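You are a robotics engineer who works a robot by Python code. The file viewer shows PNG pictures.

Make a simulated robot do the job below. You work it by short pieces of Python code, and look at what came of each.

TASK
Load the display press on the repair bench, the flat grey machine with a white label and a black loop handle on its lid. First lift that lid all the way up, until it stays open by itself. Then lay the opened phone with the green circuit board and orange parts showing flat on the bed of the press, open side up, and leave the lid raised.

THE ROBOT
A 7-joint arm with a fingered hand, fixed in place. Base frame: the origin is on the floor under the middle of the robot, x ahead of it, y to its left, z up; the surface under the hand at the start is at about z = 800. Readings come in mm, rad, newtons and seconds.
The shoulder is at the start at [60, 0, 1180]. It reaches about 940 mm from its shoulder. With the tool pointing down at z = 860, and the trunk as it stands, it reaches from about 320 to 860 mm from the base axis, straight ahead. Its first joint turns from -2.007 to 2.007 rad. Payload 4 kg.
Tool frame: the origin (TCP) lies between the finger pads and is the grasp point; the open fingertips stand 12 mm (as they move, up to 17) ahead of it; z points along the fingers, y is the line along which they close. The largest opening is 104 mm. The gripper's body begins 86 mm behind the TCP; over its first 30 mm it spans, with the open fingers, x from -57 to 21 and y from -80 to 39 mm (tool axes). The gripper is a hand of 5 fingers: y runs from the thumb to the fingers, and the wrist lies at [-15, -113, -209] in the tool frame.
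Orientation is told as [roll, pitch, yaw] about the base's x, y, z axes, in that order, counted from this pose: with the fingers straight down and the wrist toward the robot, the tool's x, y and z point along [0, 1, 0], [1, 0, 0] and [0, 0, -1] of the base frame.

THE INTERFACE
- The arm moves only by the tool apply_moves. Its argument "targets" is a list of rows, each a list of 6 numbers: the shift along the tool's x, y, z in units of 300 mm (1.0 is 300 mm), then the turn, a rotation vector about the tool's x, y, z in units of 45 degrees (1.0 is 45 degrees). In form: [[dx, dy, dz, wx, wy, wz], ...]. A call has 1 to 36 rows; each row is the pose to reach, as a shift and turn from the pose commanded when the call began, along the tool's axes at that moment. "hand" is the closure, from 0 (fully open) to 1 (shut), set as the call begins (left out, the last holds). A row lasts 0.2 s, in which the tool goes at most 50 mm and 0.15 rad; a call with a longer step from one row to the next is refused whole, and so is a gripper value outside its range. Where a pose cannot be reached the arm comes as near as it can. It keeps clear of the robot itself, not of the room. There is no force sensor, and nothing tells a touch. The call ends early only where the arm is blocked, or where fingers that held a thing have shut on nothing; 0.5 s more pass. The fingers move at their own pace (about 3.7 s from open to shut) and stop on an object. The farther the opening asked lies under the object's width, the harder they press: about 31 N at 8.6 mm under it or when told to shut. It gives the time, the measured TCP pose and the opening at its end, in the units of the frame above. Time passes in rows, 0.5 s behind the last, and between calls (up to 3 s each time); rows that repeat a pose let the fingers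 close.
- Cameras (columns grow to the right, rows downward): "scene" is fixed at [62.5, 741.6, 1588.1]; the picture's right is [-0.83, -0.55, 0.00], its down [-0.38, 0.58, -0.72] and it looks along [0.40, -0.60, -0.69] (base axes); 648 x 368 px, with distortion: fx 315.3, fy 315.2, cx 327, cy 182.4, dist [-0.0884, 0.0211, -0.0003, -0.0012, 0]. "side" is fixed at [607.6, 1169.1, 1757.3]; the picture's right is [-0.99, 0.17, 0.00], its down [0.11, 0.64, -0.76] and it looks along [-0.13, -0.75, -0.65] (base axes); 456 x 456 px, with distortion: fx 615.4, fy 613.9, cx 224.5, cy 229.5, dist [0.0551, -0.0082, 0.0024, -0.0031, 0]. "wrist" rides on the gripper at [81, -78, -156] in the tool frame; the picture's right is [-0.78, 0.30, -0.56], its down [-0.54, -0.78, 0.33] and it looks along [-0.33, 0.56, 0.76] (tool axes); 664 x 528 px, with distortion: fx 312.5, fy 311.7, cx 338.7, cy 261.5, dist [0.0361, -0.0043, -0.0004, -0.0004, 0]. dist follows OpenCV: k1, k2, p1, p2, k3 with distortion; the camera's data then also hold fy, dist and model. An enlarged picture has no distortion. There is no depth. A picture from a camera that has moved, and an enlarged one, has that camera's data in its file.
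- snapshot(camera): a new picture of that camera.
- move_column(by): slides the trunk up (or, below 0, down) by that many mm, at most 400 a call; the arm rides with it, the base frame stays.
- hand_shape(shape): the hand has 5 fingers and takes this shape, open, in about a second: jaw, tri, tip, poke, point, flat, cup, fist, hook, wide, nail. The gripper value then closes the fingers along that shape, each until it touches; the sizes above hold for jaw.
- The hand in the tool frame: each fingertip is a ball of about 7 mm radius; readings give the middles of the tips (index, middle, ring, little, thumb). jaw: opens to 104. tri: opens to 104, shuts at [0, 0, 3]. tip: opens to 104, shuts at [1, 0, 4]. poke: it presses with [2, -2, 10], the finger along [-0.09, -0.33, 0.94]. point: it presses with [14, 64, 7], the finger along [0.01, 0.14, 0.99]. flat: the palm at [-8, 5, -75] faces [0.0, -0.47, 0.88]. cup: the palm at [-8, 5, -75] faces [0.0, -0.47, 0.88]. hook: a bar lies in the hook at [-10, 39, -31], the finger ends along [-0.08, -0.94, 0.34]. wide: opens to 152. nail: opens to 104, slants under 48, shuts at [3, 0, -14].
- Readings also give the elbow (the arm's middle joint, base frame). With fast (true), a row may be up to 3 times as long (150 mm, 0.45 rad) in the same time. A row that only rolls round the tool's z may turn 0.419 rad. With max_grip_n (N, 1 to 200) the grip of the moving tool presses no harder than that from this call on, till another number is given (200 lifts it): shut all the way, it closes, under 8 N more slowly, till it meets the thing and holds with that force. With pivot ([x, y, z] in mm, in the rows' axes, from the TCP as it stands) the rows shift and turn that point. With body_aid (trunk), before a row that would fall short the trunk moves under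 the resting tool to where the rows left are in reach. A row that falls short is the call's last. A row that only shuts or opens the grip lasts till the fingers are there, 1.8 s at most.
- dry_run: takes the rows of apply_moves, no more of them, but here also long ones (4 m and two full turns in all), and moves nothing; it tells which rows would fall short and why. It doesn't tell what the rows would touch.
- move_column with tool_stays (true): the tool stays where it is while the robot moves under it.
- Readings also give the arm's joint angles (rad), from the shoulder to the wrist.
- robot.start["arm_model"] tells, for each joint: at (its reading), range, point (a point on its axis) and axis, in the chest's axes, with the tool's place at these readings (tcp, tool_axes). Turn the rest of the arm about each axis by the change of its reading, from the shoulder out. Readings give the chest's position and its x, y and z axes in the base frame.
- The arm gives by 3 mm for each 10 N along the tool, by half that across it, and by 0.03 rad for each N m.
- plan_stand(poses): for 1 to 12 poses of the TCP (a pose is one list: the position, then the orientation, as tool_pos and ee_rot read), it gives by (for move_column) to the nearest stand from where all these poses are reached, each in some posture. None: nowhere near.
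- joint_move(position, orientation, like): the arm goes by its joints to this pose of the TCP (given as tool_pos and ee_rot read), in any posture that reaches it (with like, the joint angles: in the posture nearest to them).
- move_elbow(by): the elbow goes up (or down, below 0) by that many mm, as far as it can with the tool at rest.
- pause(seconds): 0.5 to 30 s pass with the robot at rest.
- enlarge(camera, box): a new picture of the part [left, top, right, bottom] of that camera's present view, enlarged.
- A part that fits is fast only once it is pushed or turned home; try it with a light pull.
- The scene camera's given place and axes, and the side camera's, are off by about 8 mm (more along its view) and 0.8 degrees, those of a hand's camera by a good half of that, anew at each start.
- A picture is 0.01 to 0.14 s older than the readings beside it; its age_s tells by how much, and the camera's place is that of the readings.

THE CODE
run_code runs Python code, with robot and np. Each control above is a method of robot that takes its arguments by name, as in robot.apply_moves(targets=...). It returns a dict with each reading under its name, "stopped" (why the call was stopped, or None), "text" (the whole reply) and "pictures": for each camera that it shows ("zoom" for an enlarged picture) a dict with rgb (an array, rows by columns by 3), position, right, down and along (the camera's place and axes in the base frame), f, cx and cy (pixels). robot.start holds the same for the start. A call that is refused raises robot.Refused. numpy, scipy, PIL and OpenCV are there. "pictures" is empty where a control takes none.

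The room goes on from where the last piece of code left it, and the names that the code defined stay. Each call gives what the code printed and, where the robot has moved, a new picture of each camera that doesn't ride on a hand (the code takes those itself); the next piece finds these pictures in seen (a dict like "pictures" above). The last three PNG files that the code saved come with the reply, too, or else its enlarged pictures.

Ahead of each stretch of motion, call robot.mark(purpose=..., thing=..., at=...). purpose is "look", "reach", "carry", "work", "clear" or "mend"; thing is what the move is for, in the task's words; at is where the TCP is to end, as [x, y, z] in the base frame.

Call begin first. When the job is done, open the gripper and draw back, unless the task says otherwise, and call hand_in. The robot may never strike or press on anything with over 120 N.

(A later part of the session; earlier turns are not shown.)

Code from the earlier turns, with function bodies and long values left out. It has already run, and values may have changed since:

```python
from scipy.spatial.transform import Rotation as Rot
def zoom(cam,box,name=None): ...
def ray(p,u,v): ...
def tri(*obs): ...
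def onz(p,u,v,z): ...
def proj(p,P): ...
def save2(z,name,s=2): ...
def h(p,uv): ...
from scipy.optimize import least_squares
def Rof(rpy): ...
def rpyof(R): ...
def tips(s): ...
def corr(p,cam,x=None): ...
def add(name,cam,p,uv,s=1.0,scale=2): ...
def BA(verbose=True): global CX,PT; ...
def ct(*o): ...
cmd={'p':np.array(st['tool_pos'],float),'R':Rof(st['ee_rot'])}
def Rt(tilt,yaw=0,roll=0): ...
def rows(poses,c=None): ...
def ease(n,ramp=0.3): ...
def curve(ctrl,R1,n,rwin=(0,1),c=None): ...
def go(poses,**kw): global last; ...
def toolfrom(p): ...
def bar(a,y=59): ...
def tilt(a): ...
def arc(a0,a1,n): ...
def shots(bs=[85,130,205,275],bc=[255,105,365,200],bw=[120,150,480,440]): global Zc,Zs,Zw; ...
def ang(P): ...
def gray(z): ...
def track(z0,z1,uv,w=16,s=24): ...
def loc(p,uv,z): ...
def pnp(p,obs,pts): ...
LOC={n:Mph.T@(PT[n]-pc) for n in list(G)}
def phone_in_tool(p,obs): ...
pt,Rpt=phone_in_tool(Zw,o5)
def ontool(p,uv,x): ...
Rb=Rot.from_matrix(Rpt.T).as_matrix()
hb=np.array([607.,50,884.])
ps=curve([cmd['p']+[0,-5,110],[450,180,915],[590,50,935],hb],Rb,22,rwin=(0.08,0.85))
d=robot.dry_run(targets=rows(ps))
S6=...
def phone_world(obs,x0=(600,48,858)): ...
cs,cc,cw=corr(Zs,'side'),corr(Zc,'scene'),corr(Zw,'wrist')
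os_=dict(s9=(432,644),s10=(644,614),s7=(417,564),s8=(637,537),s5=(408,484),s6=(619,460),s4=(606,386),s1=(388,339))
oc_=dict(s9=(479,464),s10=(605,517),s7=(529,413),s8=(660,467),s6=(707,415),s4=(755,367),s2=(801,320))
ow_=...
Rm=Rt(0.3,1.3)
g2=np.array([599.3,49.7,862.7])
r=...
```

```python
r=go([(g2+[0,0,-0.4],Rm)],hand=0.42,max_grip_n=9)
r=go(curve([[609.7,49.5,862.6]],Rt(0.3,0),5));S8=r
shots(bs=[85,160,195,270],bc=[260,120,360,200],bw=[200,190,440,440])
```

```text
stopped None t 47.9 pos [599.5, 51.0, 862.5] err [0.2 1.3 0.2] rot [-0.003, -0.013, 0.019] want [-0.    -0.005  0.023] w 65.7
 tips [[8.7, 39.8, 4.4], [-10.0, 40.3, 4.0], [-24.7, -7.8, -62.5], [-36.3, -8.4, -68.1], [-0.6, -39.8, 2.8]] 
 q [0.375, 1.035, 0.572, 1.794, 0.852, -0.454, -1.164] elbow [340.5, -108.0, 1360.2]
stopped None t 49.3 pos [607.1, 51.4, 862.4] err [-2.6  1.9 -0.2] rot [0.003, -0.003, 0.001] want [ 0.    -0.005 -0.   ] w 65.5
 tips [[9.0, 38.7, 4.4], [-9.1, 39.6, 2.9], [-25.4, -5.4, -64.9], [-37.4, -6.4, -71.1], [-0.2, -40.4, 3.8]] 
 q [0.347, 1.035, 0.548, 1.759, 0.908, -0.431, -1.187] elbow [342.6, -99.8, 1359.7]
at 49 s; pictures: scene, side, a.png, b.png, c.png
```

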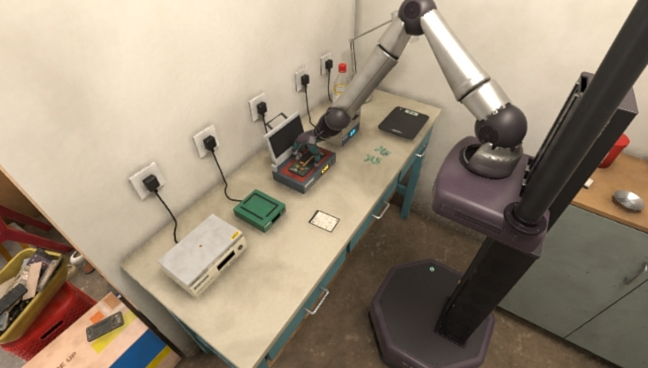

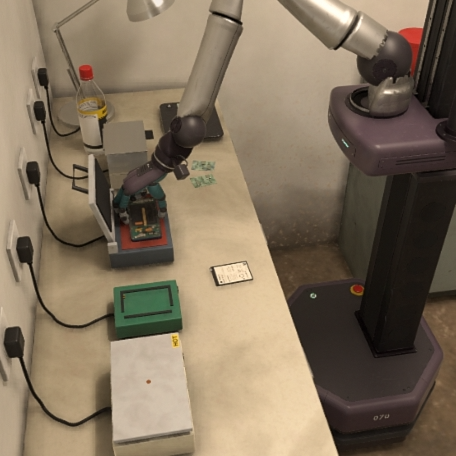

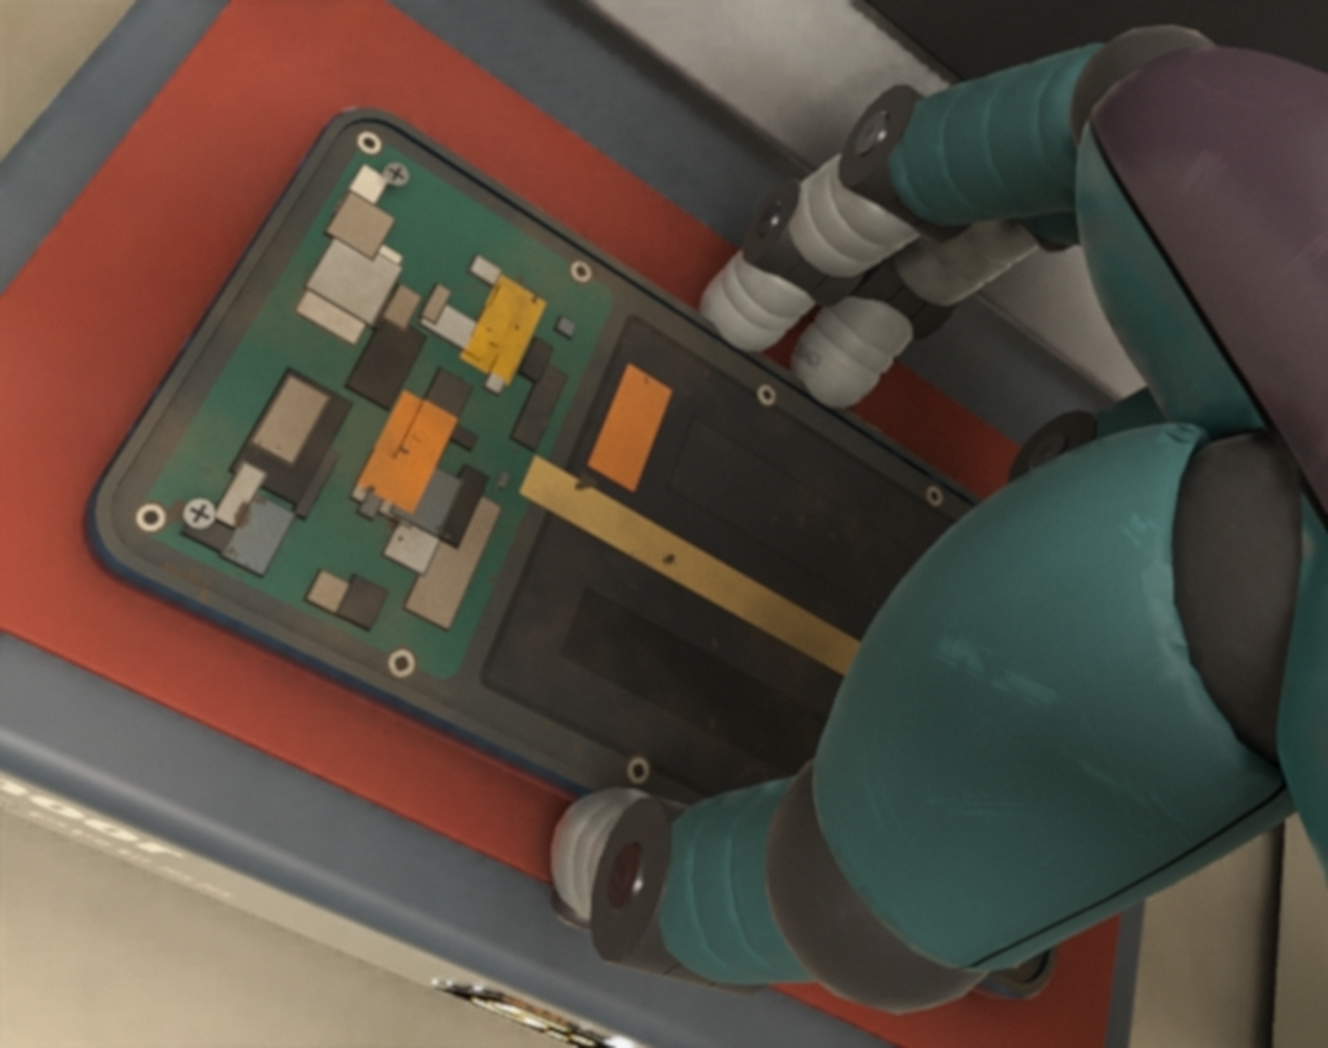

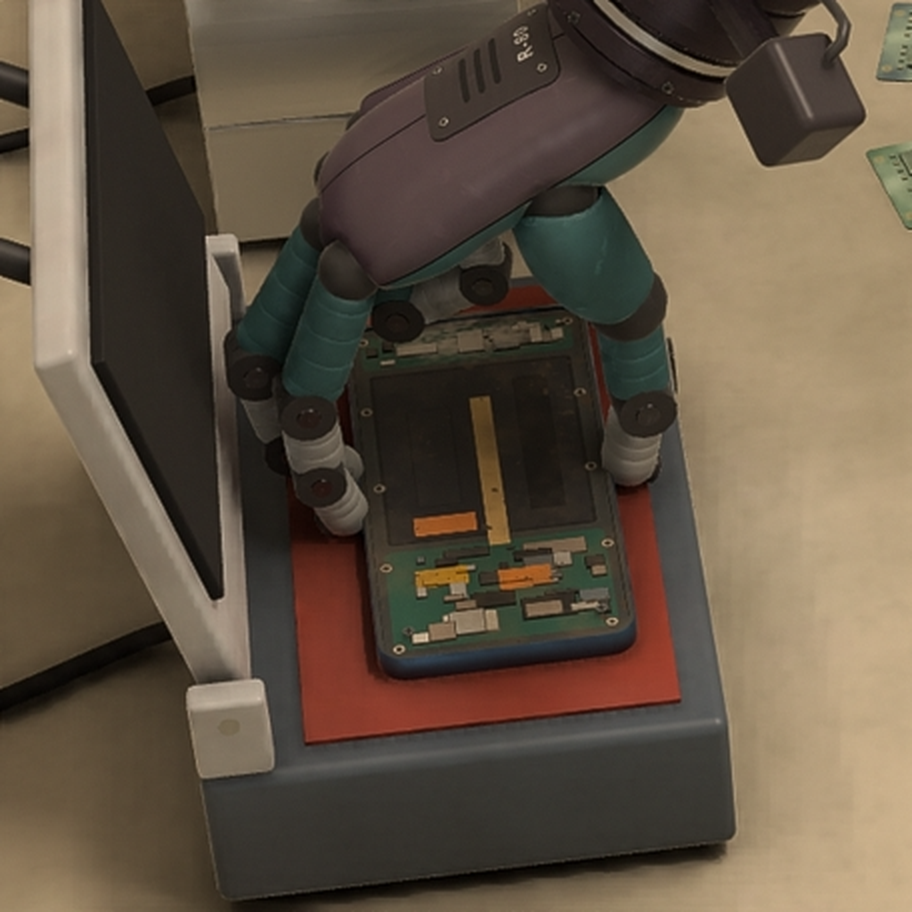

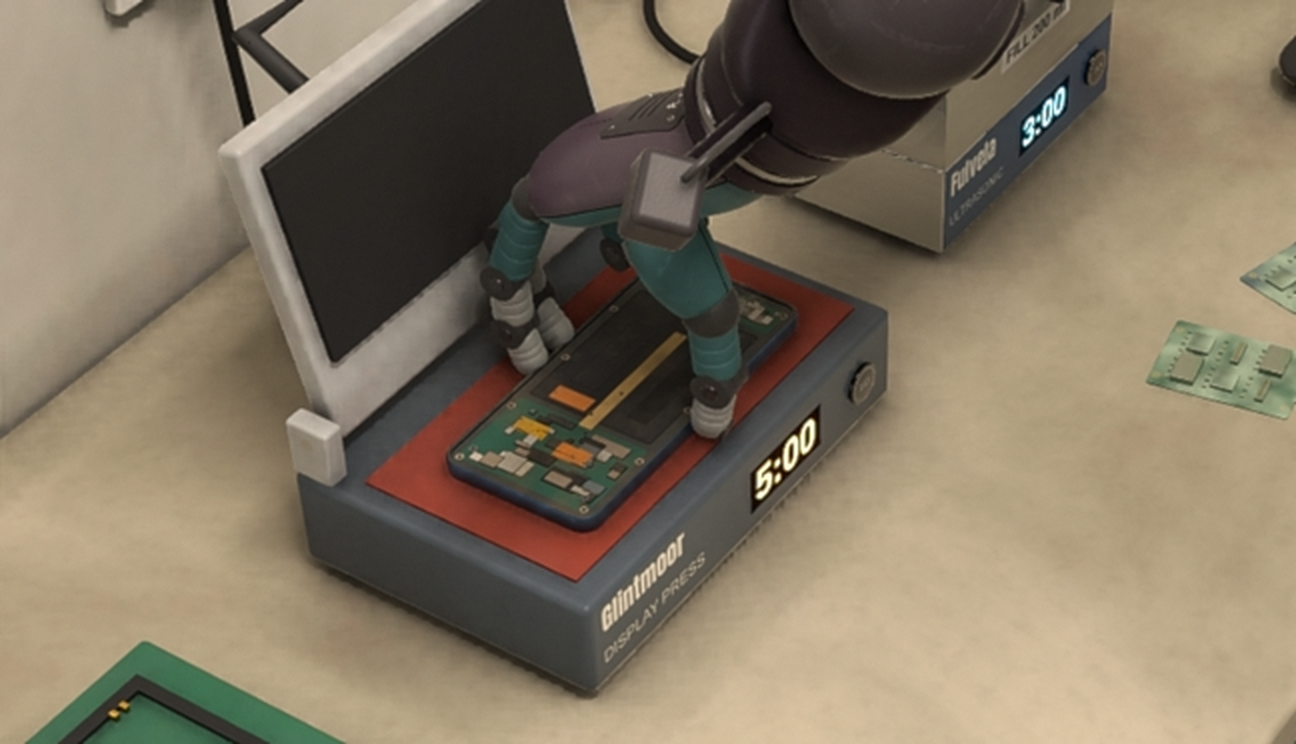

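```python
robot.mark(purpose='clear',thing='opened phone on the bed of the display press',at=[490.,50.,1030.])
Rc=Rt(0.3,0)
r=go([([608.3,49.5,862.6],Rc)],hand=0.26)
if r['gripper_width']>73:
    r=go([([608.0,49.5,862.6+d],Rc) for d in (5,15,28)])
    r=go(curve([[595,49.5,940],[490,50,1030]],Rc,9),hand=0.0)
shots(bs=[60,140,195,275],bc=[250,105,360,200],bw=[100,0,560,400])
```

```text
stopped None t 50.1 pos [608.2, 50.3, 864.1] err [-0.1  0.8  1.5] rot [0.003, -0.005, -0.001] want [ 0.    -0.005  0.   ] w 76.3
 tips [[9.3, 43.3, 4.9], [-9.0, 43.2, 2.1], [-25.4, -5.4, -64.9], [-37.4, -6.4, -71.1], [0.9, -47.2, 3.1]] 
 q [0.349, 1.035, 0.552, 1.761, 0.902, -0.435, -1.182] elbow [340.9, -99.8, 1356.7]
stopped None t 51.4 pos [608.3, 50.2, 890.6] err [0.3 0.7 0. ] rot [0.003, -0.003, -0.001] want [ 0.    -0.005  0.   ] w 77.6
 tips [[8.8, 45.4, 3.8], [-9.7, 44.5, 2.9], [-25.1, -7.2, -55.6], [-37.1, -7.8, -63.5], [0.9, -47.2, 3.1]] 
 q [0.337, 0.953, 0.538, 1.782, 1.014, -0.394, -1.25] elbow [330.7, -94.2, 1379.6]
stopped None t 53.7 pos [489.7, 50.5, 1030.7] err [-0.3  0.5  0.7] rot [0.003, -0.005, -0.001] want [ 0.    -0.005  0.   ] w 96.5
 tips [[9.0, 57.9, 2.8], [-8.1, 58.7, 4.0], [-25.7, -6.9, -55.5], [-35.6, -6.9, -62.6], [-0.3, -60.2, 0.7]] 
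 q [0.372, 0.332, 0.538, 2.183, 1.607, -0.216, -1.595] elbow [164.0, -39.5, 1509.1]
at 55 s; pictures: scene, side, a.png, b.png, c.png
```

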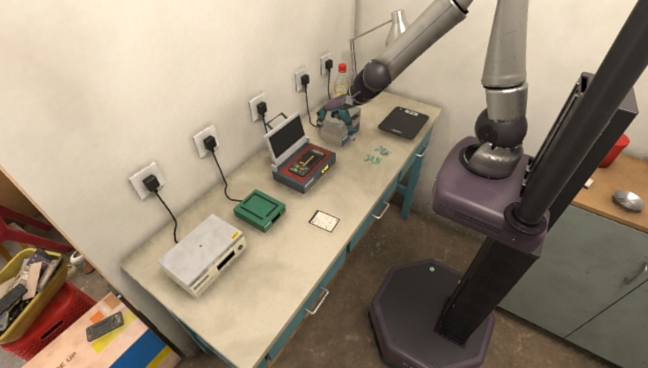

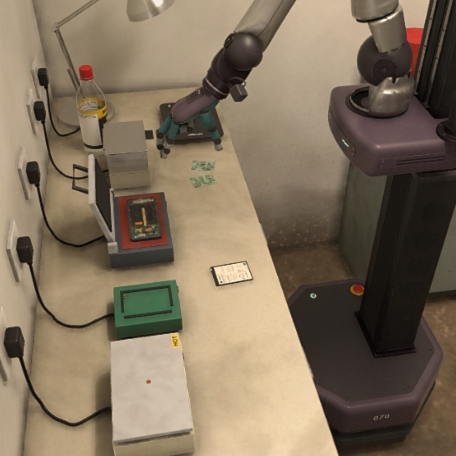

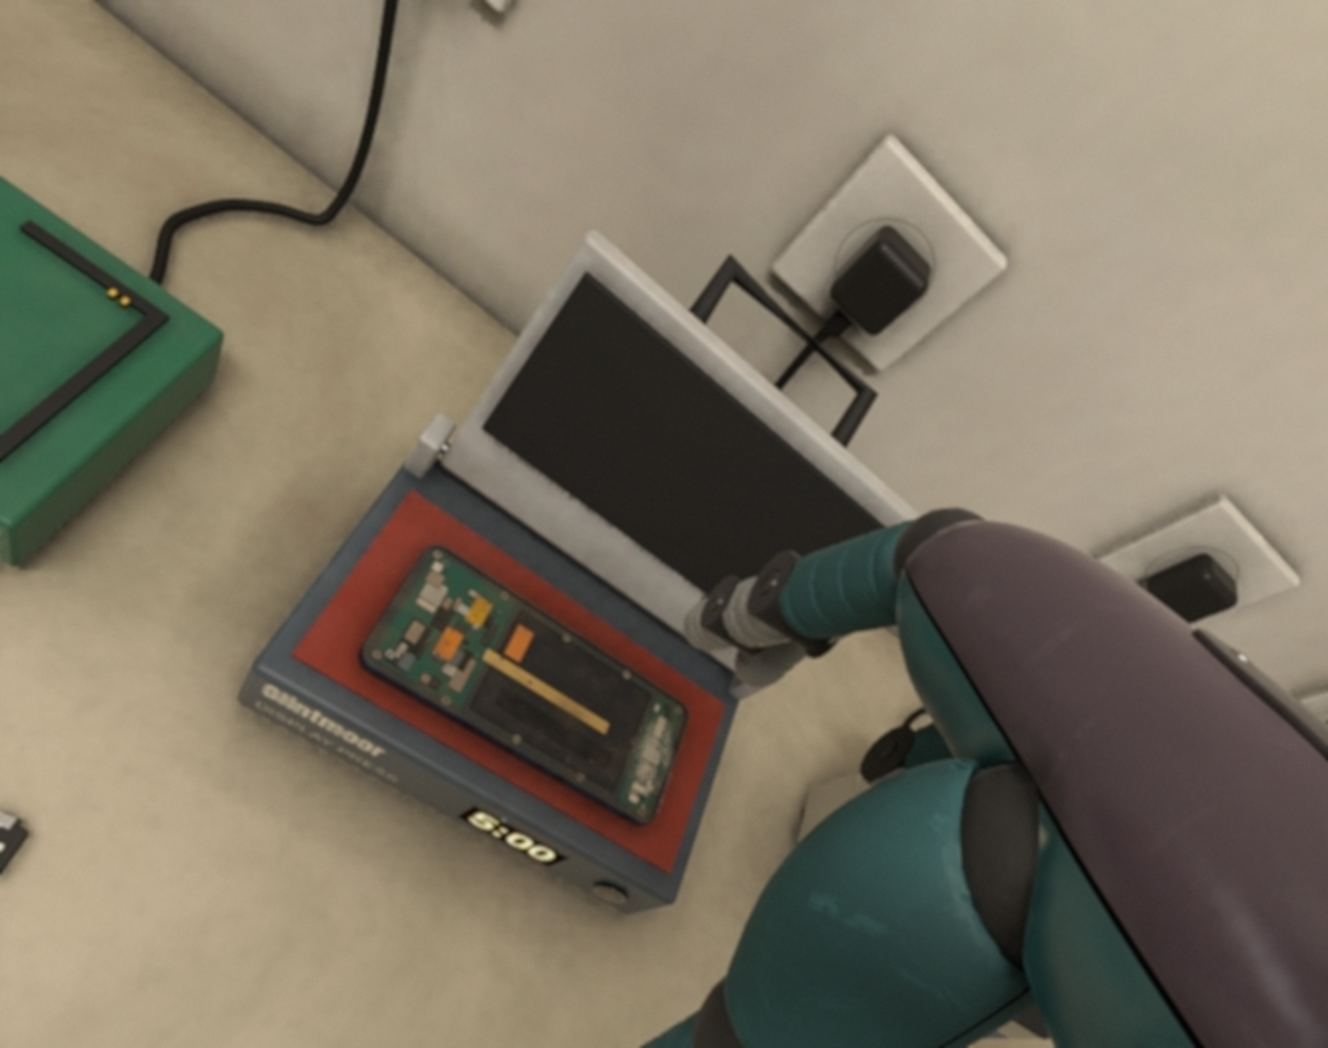

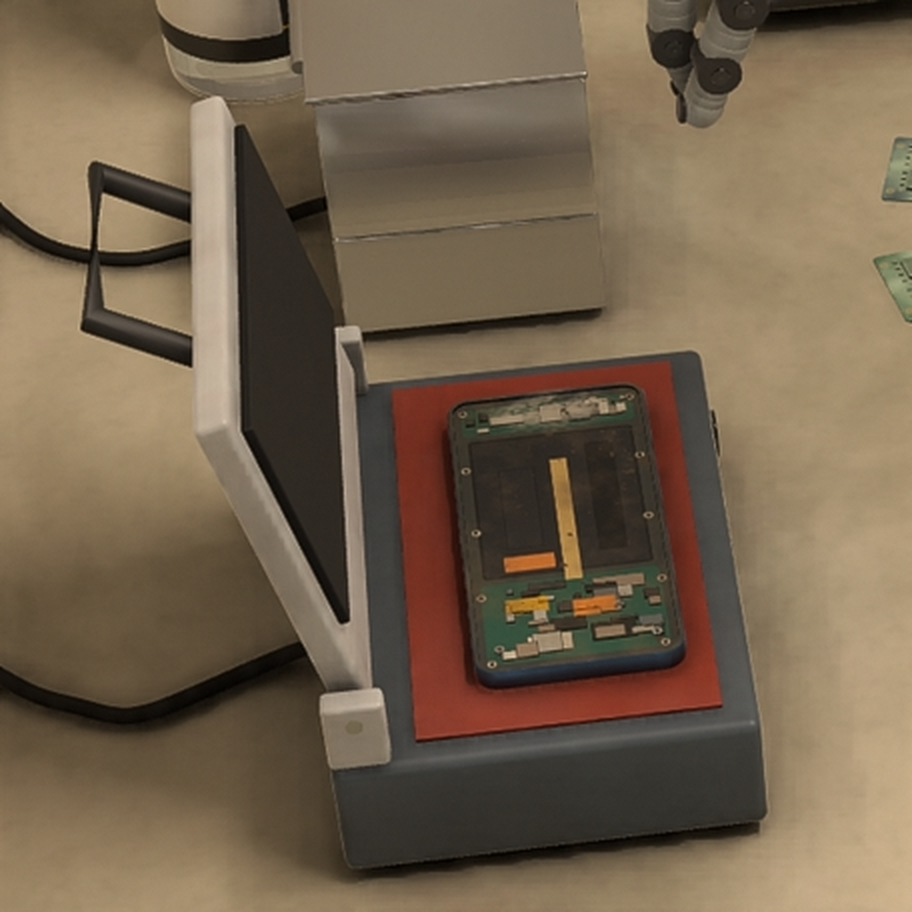

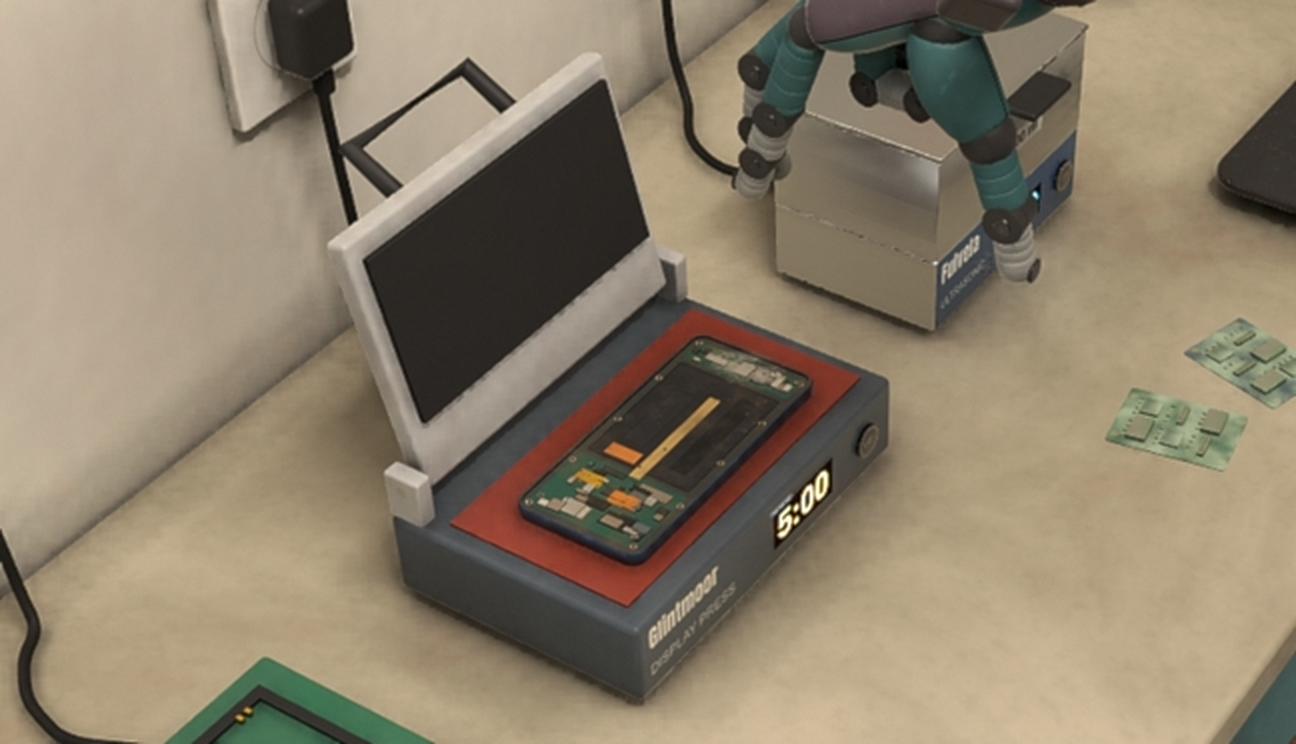

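```python
cs,cc=corr(Zs,'side'),corr(Zc,'scene')
phone_world([(cs,dict(s9=(492,664),s10=(665,641),s7=(481,598),s8=(662,577),s5=(476,533),s6=(648,515),s4=(640,454),s3=(466,471),s1=(462,414))),(cc,dict(s9=(530,501),s10=(632,547),s7=(572,459),s8=(680,506),s6=(720,463),s5=(618,419),s4=(762,423),s3=(659,378)))])
P=ct(('side',Zs,(91,320)),('scene',Zc,(347,150)));print(P,ang(P[0]))
print(ct(('side',Zs,(354,727)),('scene',Zc,(402,492))),PT['pin+'])
```

```text
res 0.66 centre [607.6  50.7 858.7] rot [-0.  -0.1  0.6]
 corners [[574.0, -24.2, 858.8], [572.5, 124.8, 858.7], [642.6, -23.4, 858.8], [641.1, 125.5, 858.7]]
(array([744.1,  90.5, 991.3]), [0.2, 0.2]) 105.71497615359199
(array([680.4, 152.6, 867.6]), [0.2, 0.2]) [680.04366151 153.40787171 867.84692343]
at 55 s; pictures: none, as the robot has not moved
```

Request:
hand_in()

```text
Handed in.
```

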